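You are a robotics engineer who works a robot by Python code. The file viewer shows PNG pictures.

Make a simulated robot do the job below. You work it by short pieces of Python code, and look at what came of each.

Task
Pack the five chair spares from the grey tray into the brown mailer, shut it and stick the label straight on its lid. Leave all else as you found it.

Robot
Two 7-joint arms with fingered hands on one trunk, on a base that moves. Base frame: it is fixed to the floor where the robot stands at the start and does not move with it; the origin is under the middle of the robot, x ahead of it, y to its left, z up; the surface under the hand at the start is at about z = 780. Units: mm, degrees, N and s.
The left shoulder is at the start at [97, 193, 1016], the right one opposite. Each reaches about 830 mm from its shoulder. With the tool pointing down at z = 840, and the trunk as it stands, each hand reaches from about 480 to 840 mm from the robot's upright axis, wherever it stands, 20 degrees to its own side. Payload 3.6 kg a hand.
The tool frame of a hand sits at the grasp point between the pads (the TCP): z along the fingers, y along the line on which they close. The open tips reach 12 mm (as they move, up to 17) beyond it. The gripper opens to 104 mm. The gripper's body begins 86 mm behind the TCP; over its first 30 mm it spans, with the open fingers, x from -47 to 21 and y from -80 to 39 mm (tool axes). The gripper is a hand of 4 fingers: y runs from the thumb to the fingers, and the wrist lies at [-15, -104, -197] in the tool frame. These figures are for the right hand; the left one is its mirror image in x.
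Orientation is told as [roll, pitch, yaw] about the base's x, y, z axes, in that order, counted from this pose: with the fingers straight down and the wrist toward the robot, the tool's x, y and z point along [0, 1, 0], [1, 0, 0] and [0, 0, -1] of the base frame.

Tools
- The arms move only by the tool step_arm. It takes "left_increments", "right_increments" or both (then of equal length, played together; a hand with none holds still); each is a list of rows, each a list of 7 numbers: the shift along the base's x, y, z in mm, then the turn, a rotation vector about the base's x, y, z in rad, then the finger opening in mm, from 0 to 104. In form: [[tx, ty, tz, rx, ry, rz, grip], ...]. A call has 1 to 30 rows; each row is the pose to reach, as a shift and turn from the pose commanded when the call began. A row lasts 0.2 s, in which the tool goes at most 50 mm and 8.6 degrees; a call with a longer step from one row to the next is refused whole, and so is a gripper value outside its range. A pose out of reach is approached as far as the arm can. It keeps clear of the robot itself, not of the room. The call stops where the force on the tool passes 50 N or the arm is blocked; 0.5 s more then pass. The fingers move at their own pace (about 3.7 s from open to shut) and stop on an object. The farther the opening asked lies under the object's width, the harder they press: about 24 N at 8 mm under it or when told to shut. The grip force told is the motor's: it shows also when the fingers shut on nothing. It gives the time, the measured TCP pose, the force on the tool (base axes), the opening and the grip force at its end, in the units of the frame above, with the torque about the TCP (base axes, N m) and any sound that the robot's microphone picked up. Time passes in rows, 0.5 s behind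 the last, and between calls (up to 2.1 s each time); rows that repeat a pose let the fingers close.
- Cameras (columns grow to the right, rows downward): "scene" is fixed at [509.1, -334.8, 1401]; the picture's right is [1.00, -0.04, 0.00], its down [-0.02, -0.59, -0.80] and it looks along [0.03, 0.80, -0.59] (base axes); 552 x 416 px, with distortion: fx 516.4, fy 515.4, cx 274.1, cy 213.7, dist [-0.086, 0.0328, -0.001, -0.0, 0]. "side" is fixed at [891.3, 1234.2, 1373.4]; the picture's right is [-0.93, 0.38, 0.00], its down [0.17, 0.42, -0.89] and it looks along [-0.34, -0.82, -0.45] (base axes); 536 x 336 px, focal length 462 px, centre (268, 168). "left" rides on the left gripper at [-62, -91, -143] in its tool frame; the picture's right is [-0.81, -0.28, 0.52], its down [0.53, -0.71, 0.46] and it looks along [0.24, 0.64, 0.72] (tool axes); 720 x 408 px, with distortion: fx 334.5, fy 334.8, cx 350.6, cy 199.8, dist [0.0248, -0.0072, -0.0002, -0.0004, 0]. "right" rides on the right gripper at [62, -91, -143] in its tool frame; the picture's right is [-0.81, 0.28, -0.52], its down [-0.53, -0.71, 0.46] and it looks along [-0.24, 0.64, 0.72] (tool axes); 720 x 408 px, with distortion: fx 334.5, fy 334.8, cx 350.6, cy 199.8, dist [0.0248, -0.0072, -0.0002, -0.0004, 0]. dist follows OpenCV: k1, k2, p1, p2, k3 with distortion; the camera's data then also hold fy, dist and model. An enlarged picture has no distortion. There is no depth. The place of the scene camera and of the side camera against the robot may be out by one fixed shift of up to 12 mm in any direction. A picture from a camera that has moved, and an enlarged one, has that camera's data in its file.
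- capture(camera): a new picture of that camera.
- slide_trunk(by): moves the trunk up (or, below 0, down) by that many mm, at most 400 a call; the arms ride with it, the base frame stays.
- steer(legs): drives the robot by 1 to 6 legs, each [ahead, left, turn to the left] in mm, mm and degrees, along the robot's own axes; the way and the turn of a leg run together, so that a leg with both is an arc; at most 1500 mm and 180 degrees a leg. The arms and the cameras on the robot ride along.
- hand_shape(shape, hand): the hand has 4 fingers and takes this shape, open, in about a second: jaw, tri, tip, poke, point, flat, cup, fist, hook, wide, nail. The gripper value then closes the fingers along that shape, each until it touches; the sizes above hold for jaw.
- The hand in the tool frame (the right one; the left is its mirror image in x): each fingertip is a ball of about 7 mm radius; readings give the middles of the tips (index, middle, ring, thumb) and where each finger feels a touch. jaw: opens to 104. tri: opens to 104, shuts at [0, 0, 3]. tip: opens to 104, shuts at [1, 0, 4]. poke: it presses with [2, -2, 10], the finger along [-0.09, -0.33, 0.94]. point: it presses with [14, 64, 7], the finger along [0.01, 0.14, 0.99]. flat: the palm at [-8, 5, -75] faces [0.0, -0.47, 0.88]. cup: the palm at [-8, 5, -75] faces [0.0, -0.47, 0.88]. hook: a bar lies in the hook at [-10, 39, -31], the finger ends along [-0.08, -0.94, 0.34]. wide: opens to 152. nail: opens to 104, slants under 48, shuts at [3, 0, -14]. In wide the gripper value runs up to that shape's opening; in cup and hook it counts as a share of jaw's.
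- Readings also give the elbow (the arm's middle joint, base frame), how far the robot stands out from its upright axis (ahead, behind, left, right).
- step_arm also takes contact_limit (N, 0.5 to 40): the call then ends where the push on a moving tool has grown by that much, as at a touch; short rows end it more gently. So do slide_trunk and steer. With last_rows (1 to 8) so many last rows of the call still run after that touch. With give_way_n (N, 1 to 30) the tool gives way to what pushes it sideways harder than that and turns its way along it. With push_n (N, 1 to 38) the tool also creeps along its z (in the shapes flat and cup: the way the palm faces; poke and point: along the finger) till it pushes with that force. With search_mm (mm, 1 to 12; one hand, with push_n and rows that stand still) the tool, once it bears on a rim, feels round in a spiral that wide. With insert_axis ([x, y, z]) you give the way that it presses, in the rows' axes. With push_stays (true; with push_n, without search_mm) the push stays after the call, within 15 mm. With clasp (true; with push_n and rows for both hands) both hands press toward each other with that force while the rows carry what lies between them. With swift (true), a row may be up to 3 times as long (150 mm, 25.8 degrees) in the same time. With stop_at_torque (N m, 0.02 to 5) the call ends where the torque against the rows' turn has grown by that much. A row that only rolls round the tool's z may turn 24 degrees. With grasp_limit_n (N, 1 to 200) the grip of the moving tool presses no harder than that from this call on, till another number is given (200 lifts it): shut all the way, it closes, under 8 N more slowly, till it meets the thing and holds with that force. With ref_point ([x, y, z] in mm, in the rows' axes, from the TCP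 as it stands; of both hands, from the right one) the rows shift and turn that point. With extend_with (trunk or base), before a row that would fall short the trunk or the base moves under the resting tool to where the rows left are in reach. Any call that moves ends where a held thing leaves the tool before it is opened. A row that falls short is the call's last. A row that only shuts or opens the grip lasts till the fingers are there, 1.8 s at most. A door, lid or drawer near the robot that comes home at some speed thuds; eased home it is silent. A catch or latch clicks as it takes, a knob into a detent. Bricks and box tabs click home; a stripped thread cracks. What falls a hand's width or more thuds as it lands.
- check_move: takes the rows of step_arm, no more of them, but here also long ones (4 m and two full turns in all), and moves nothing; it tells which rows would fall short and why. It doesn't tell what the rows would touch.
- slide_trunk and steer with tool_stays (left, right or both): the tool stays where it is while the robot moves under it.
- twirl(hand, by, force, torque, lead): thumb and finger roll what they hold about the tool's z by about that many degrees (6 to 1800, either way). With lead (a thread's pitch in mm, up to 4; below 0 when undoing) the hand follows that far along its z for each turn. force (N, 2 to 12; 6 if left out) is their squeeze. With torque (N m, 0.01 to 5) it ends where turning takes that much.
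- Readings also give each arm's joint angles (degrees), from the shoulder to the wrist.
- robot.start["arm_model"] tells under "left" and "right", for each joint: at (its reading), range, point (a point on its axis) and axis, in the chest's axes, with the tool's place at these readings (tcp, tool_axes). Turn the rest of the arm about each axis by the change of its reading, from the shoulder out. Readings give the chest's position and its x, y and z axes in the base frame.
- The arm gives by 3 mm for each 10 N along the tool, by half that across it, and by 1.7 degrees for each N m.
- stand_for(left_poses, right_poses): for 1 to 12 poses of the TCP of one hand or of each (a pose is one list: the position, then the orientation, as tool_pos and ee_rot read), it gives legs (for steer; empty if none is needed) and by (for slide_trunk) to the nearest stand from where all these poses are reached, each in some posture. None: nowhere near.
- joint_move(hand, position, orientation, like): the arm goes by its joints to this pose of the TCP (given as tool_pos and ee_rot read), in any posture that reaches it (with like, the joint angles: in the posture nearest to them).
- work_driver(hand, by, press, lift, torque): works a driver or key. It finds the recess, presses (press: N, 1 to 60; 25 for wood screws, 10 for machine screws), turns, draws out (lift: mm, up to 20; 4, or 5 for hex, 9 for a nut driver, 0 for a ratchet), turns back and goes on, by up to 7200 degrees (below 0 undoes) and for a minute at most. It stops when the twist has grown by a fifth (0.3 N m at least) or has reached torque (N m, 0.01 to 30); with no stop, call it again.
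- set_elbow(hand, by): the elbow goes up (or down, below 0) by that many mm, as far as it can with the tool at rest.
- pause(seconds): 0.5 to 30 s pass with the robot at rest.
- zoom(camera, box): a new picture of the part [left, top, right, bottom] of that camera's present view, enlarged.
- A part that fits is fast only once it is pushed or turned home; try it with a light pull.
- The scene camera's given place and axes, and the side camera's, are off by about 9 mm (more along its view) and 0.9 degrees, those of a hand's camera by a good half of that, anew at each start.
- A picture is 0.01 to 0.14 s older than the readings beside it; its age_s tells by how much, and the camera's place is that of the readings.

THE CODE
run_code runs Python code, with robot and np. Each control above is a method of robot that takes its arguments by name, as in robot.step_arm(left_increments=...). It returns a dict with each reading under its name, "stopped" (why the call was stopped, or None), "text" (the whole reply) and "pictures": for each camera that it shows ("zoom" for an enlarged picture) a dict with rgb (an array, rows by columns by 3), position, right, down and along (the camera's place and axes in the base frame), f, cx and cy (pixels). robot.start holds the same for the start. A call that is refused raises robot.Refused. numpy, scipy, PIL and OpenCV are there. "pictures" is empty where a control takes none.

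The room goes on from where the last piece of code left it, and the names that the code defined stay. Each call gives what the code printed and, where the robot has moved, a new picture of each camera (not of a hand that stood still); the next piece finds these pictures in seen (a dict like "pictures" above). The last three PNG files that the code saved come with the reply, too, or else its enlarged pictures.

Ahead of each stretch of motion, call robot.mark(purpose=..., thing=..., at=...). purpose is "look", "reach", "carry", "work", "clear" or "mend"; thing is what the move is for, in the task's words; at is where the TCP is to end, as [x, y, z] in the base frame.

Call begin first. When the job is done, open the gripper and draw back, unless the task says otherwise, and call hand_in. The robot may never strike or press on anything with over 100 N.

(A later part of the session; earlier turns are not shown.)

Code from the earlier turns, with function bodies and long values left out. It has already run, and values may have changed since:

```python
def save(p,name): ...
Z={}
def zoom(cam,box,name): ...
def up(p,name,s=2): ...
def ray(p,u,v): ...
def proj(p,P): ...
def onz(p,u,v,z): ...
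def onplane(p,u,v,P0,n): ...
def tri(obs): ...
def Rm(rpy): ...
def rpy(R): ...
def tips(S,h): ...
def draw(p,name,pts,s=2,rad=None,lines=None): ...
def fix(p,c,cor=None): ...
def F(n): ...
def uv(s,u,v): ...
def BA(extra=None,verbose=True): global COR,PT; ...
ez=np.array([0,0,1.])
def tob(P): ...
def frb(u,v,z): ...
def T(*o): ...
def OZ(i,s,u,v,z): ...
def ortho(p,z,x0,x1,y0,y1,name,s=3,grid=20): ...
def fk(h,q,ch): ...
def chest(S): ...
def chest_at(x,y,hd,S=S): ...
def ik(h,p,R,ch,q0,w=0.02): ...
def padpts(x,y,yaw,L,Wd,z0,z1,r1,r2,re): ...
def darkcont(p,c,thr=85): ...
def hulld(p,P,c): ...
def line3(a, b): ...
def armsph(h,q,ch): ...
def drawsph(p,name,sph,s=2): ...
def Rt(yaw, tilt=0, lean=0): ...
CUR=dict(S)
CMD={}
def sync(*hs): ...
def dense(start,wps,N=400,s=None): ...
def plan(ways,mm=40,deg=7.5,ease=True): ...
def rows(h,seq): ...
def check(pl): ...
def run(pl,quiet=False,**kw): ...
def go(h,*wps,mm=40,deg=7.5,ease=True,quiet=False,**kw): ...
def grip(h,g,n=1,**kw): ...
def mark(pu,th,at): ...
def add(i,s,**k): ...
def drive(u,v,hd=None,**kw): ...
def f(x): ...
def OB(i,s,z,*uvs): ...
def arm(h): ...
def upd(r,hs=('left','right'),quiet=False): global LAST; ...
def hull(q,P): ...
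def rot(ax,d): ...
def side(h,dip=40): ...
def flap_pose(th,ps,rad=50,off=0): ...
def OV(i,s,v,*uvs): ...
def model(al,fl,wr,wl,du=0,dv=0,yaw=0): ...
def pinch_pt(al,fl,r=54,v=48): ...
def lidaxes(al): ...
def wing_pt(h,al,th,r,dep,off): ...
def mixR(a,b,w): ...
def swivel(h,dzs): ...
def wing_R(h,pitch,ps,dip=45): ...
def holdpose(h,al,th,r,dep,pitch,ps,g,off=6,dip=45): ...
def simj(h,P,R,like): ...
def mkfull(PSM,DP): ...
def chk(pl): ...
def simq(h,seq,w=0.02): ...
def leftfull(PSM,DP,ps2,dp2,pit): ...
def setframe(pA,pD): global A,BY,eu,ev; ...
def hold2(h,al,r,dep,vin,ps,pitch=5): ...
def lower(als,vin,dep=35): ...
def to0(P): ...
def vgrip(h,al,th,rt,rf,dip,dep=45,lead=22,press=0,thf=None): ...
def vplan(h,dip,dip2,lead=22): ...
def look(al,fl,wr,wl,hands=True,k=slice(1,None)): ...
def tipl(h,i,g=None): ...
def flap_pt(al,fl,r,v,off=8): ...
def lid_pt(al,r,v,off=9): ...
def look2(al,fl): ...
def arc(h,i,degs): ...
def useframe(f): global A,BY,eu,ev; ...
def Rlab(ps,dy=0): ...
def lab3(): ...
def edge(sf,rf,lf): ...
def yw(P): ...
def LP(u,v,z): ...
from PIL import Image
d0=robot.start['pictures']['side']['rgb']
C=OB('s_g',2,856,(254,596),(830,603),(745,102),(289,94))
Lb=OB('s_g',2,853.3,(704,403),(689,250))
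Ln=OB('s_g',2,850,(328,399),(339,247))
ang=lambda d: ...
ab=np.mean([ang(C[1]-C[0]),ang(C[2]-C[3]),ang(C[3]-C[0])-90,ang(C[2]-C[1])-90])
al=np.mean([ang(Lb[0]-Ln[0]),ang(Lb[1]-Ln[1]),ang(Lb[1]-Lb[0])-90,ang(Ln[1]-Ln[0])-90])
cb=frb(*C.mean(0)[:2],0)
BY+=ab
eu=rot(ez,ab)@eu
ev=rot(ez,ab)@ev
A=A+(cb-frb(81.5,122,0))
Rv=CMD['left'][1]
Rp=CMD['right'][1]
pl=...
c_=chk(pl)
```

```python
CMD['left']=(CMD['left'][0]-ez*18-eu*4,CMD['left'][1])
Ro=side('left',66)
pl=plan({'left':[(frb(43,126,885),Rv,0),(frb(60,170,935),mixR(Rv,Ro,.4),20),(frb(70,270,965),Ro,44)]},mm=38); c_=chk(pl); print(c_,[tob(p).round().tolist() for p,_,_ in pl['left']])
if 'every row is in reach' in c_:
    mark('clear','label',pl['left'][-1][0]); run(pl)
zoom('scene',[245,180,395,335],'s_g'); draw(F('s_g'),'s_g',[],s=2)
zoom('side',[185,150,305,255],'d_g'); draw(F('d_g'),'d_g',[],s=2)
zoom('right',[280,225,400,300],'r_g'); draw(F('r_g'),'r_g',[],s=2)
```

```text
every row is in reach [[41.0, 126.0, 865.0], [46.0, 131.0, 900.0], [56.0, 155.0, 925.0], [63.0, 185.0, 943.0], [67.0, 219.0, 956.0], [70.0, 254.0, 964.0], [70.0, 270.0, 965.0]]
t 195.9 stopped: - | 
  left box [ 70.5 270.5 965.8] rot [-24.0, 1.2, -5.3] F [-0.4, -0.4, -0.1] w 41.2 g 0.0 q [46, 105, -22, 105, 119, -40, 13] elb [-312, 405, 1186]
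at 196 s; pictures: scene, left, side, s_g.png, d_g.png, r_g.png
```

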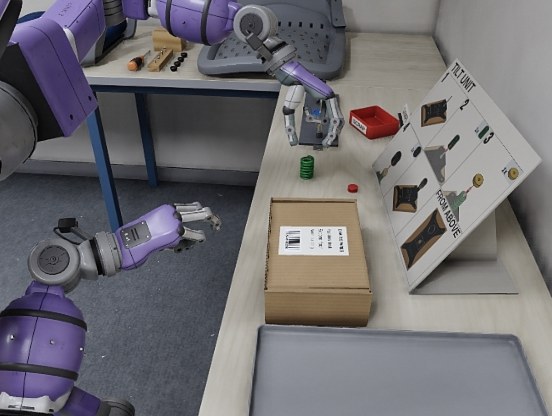

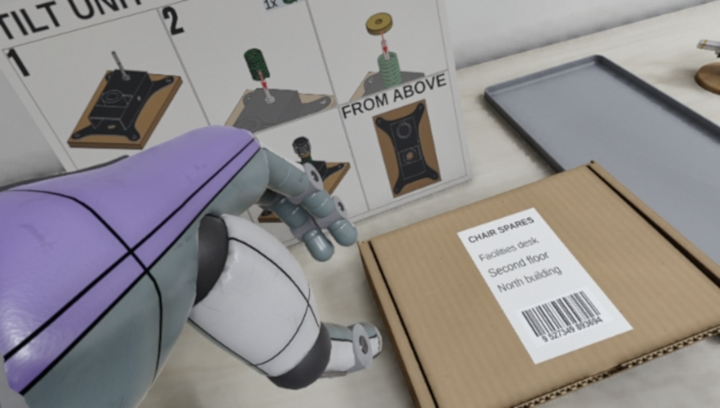

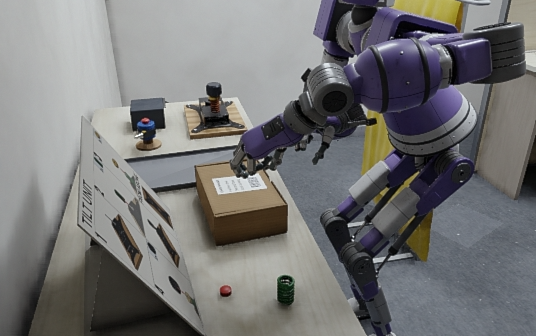

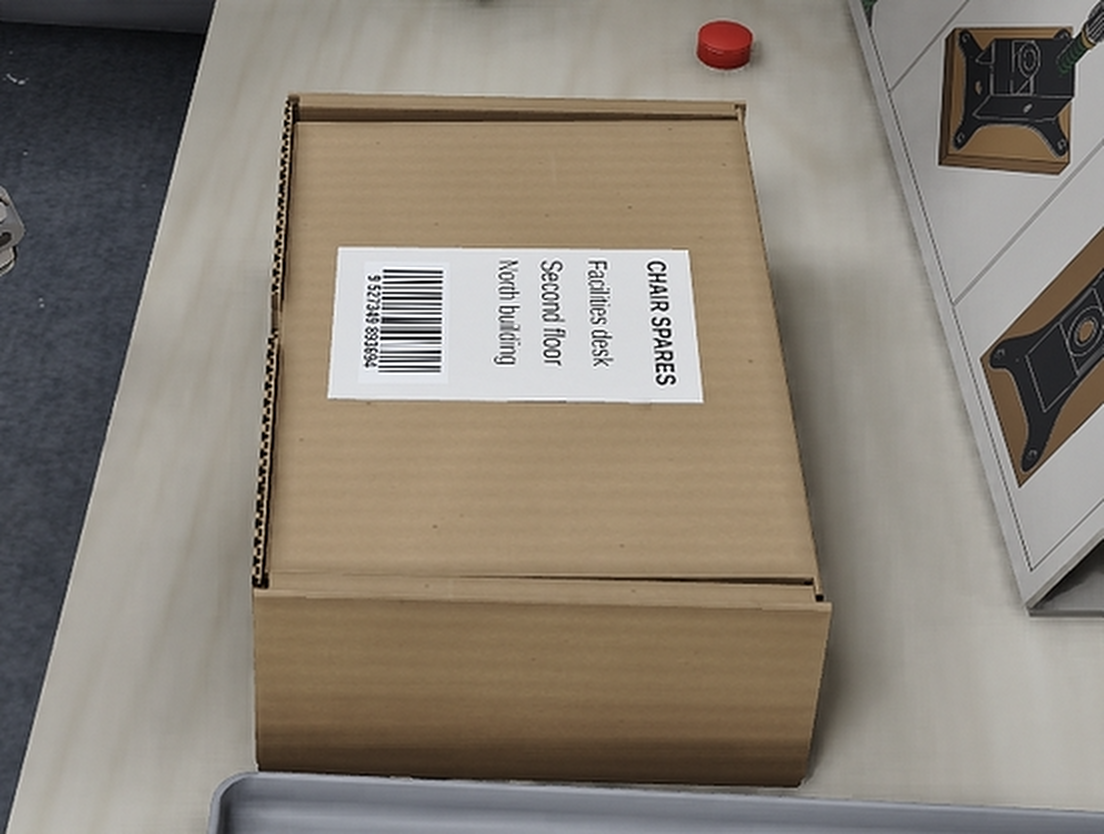

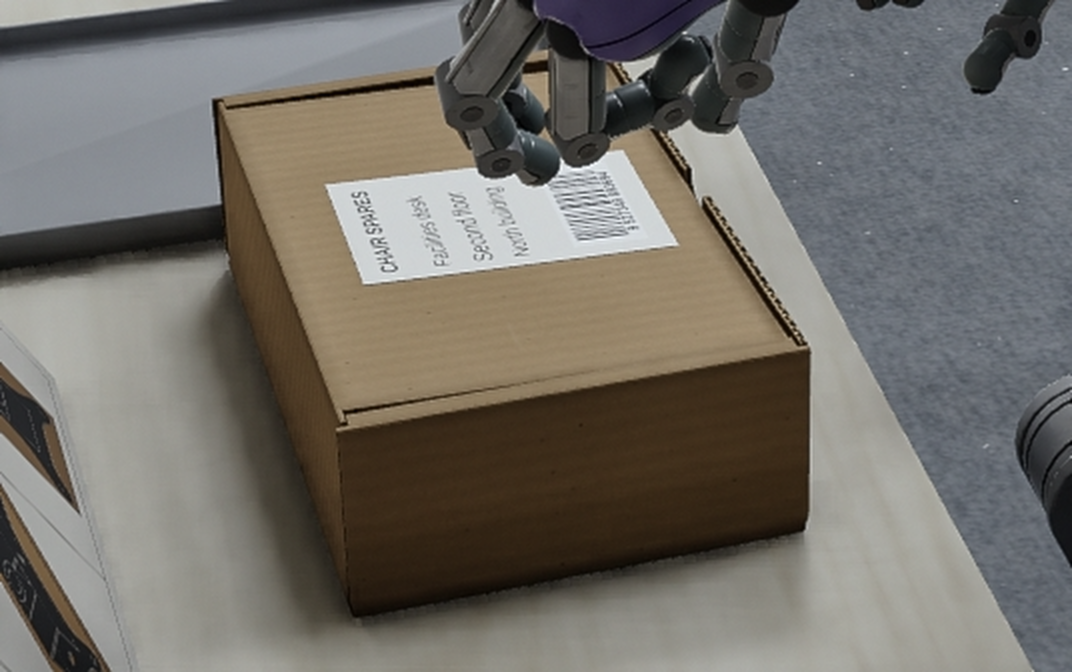

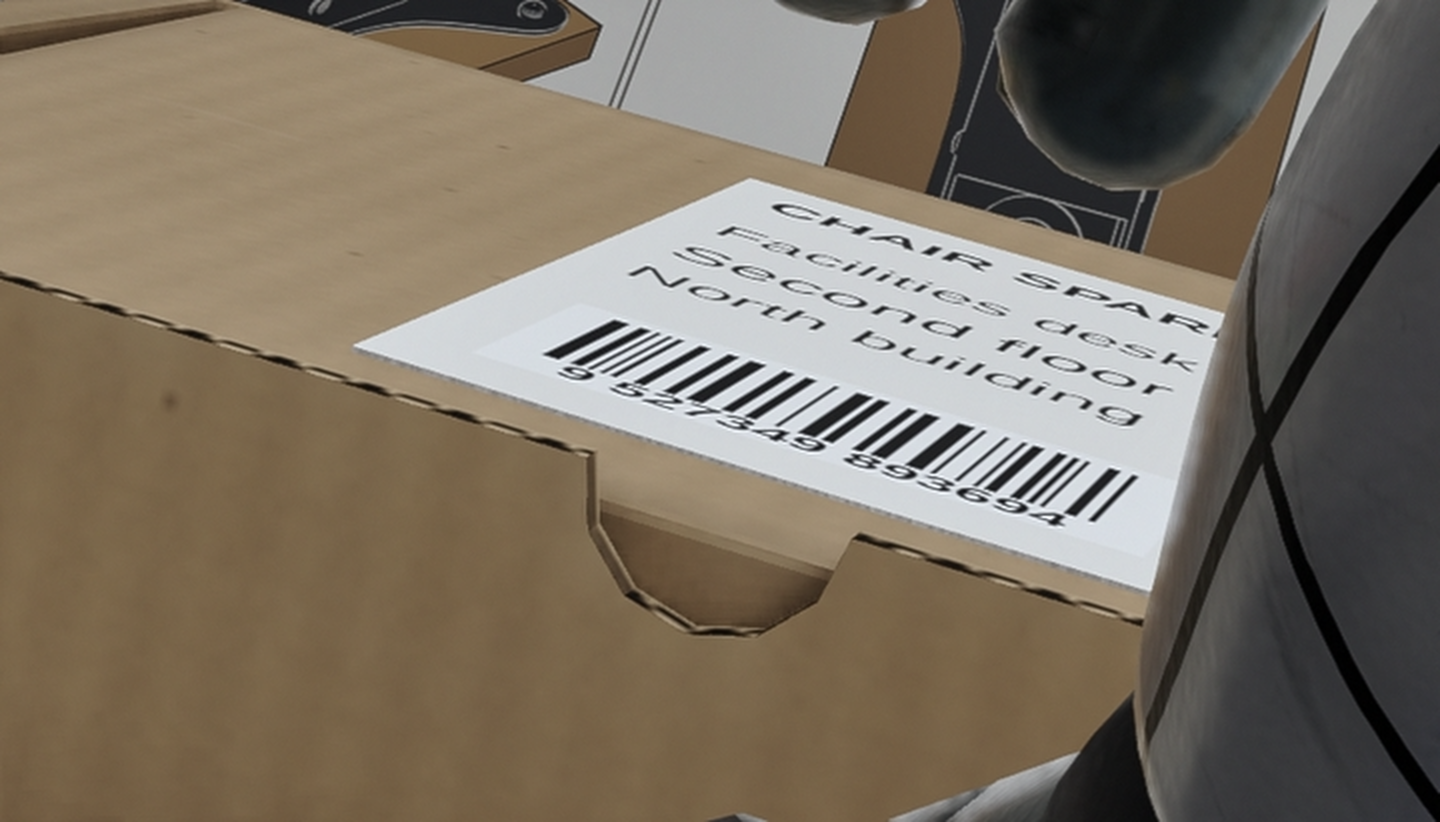

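```python
robot.pause(seconds=1.5)
Z['s_0']=robot.start['pictures']['scene']; Z['s_1']=robot.capture(camera='scene')['pictures']['scene']
s0=Z['s_0']['rgb']; s1=Z['s_1']['rgb']
Image.fromarray(np.vstack([s0[280:416,230:552],s1[280:416,230:552]])).resize((322*4,272*4),Image.LANCZOS).save('cmp.png')
d1=robot.capture(camera='side')['pictures']['side']['rgb']
Image.fromarray(np.hstack([d0[70:336,60:340],d1[70:336,60:340]])).resize((560*3,266*3),Image.LANCZOS).save('cmp2.png')
zoom('left',[340,140,720,408],'l_f'); draw(F('l_f'),'l_f',[],s=2)
a=OB('s_0',1,795,(268,317),(516,326)); b=OB('s_1',1,795,(263,325),(512,335)); print(a,b,np.linalg.norm(a-b,axis=1))
```

```text
[[  5.1   1.6 795. ]
 [393.  -10.6 795. ]] [[ -2.  -15.3 795. ]
 [380.5 -28.9 795. ]] [18.3 22.2]
at 197 s; pictures: scene, side, cmp.png, cmp2.png, l_f.png
```

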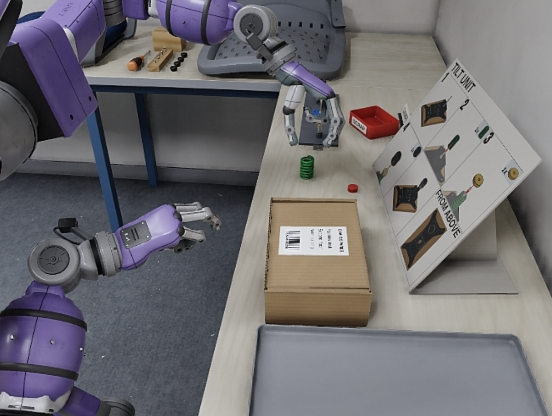

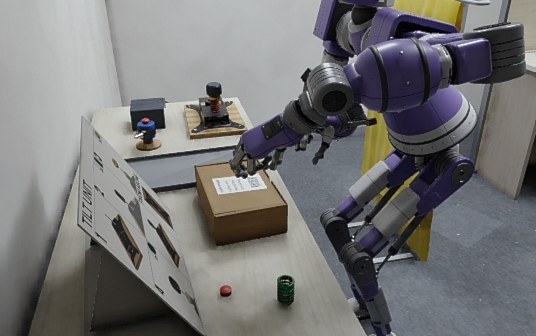

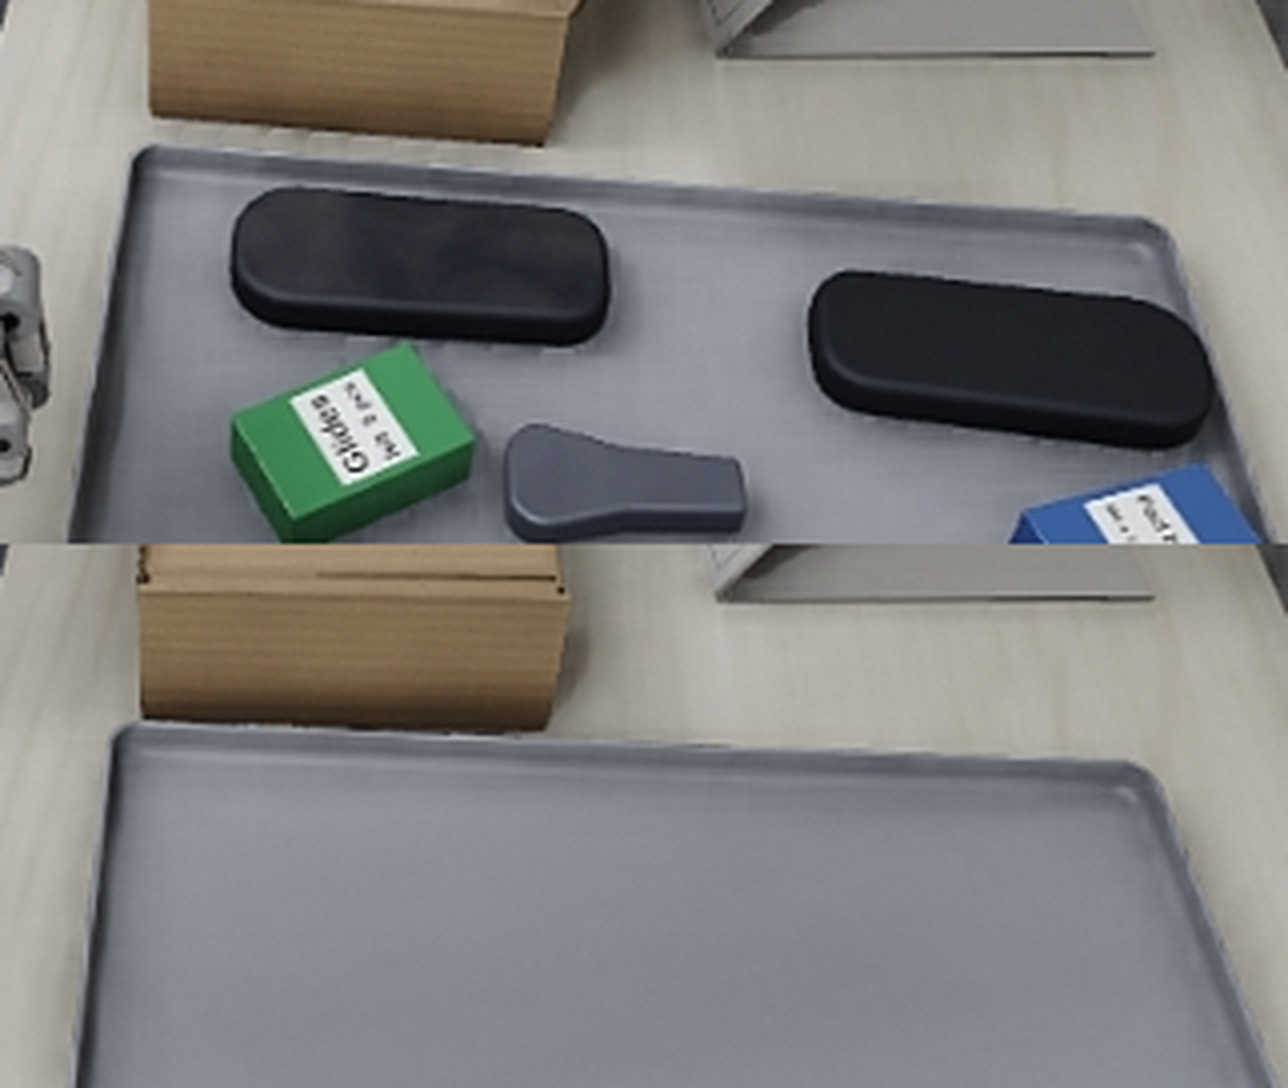

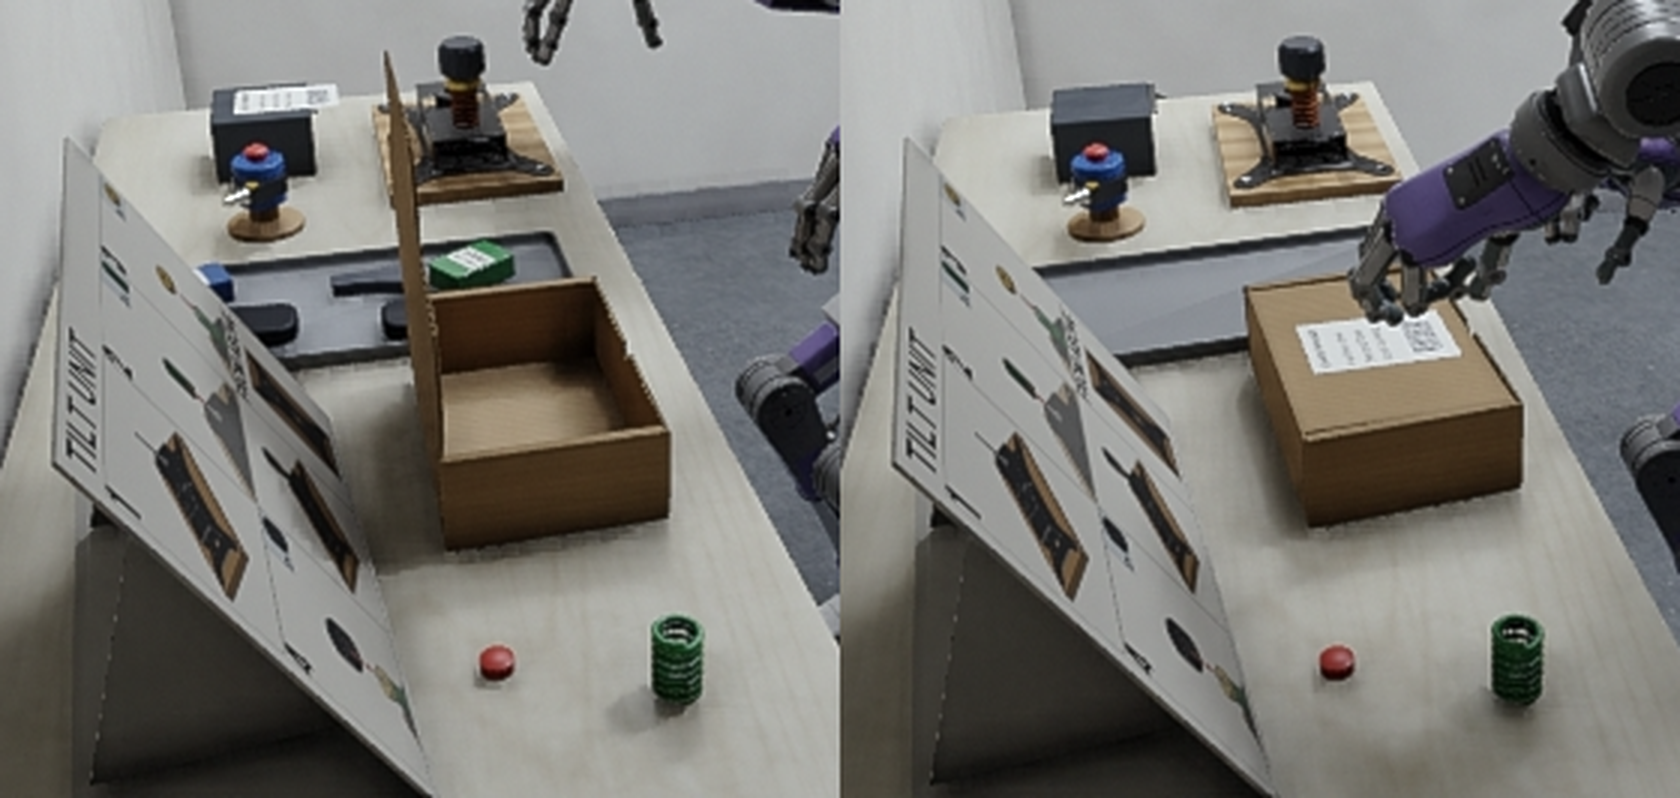

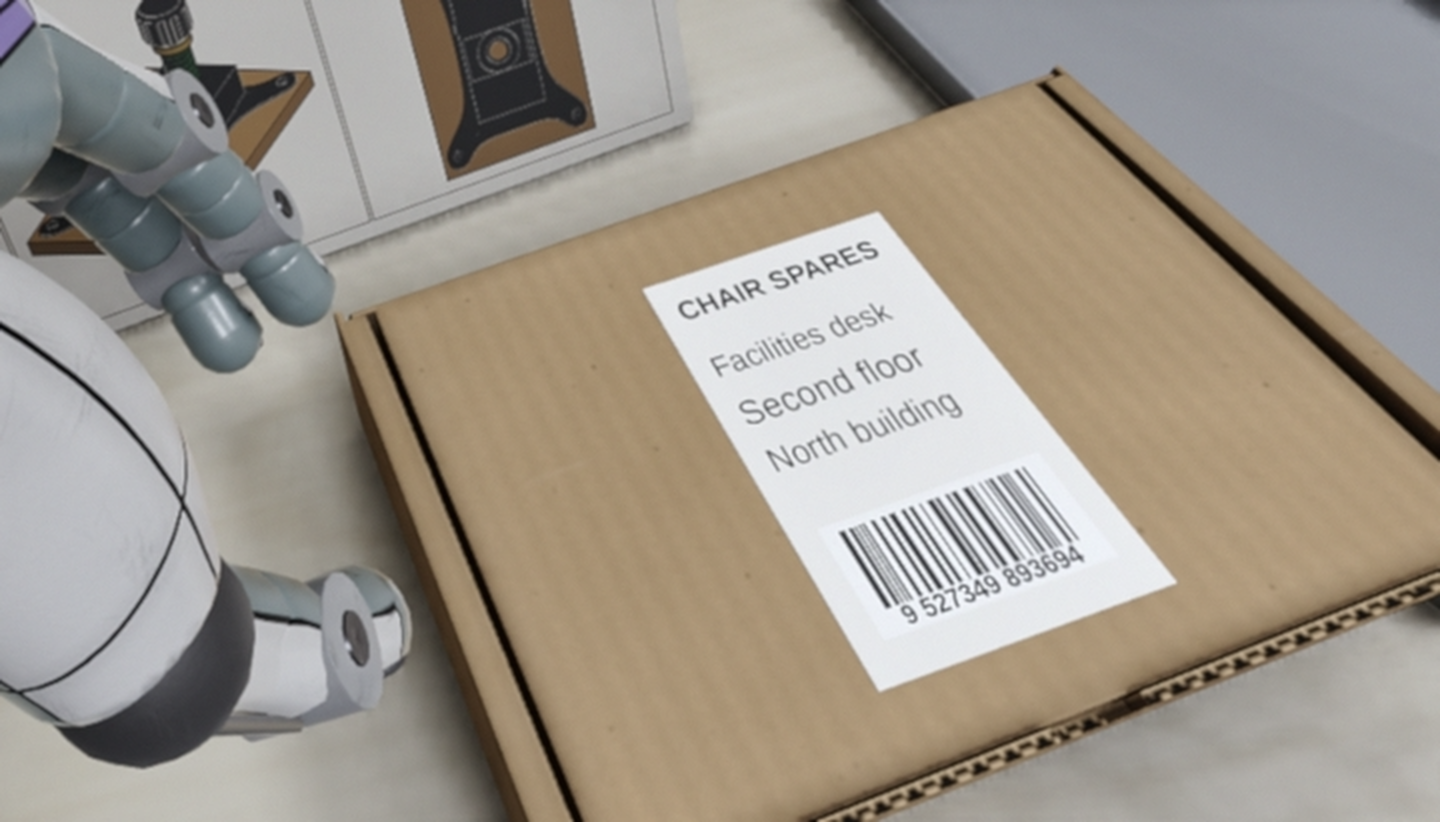

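Request:
hand_in()

```text
Handed in.
```

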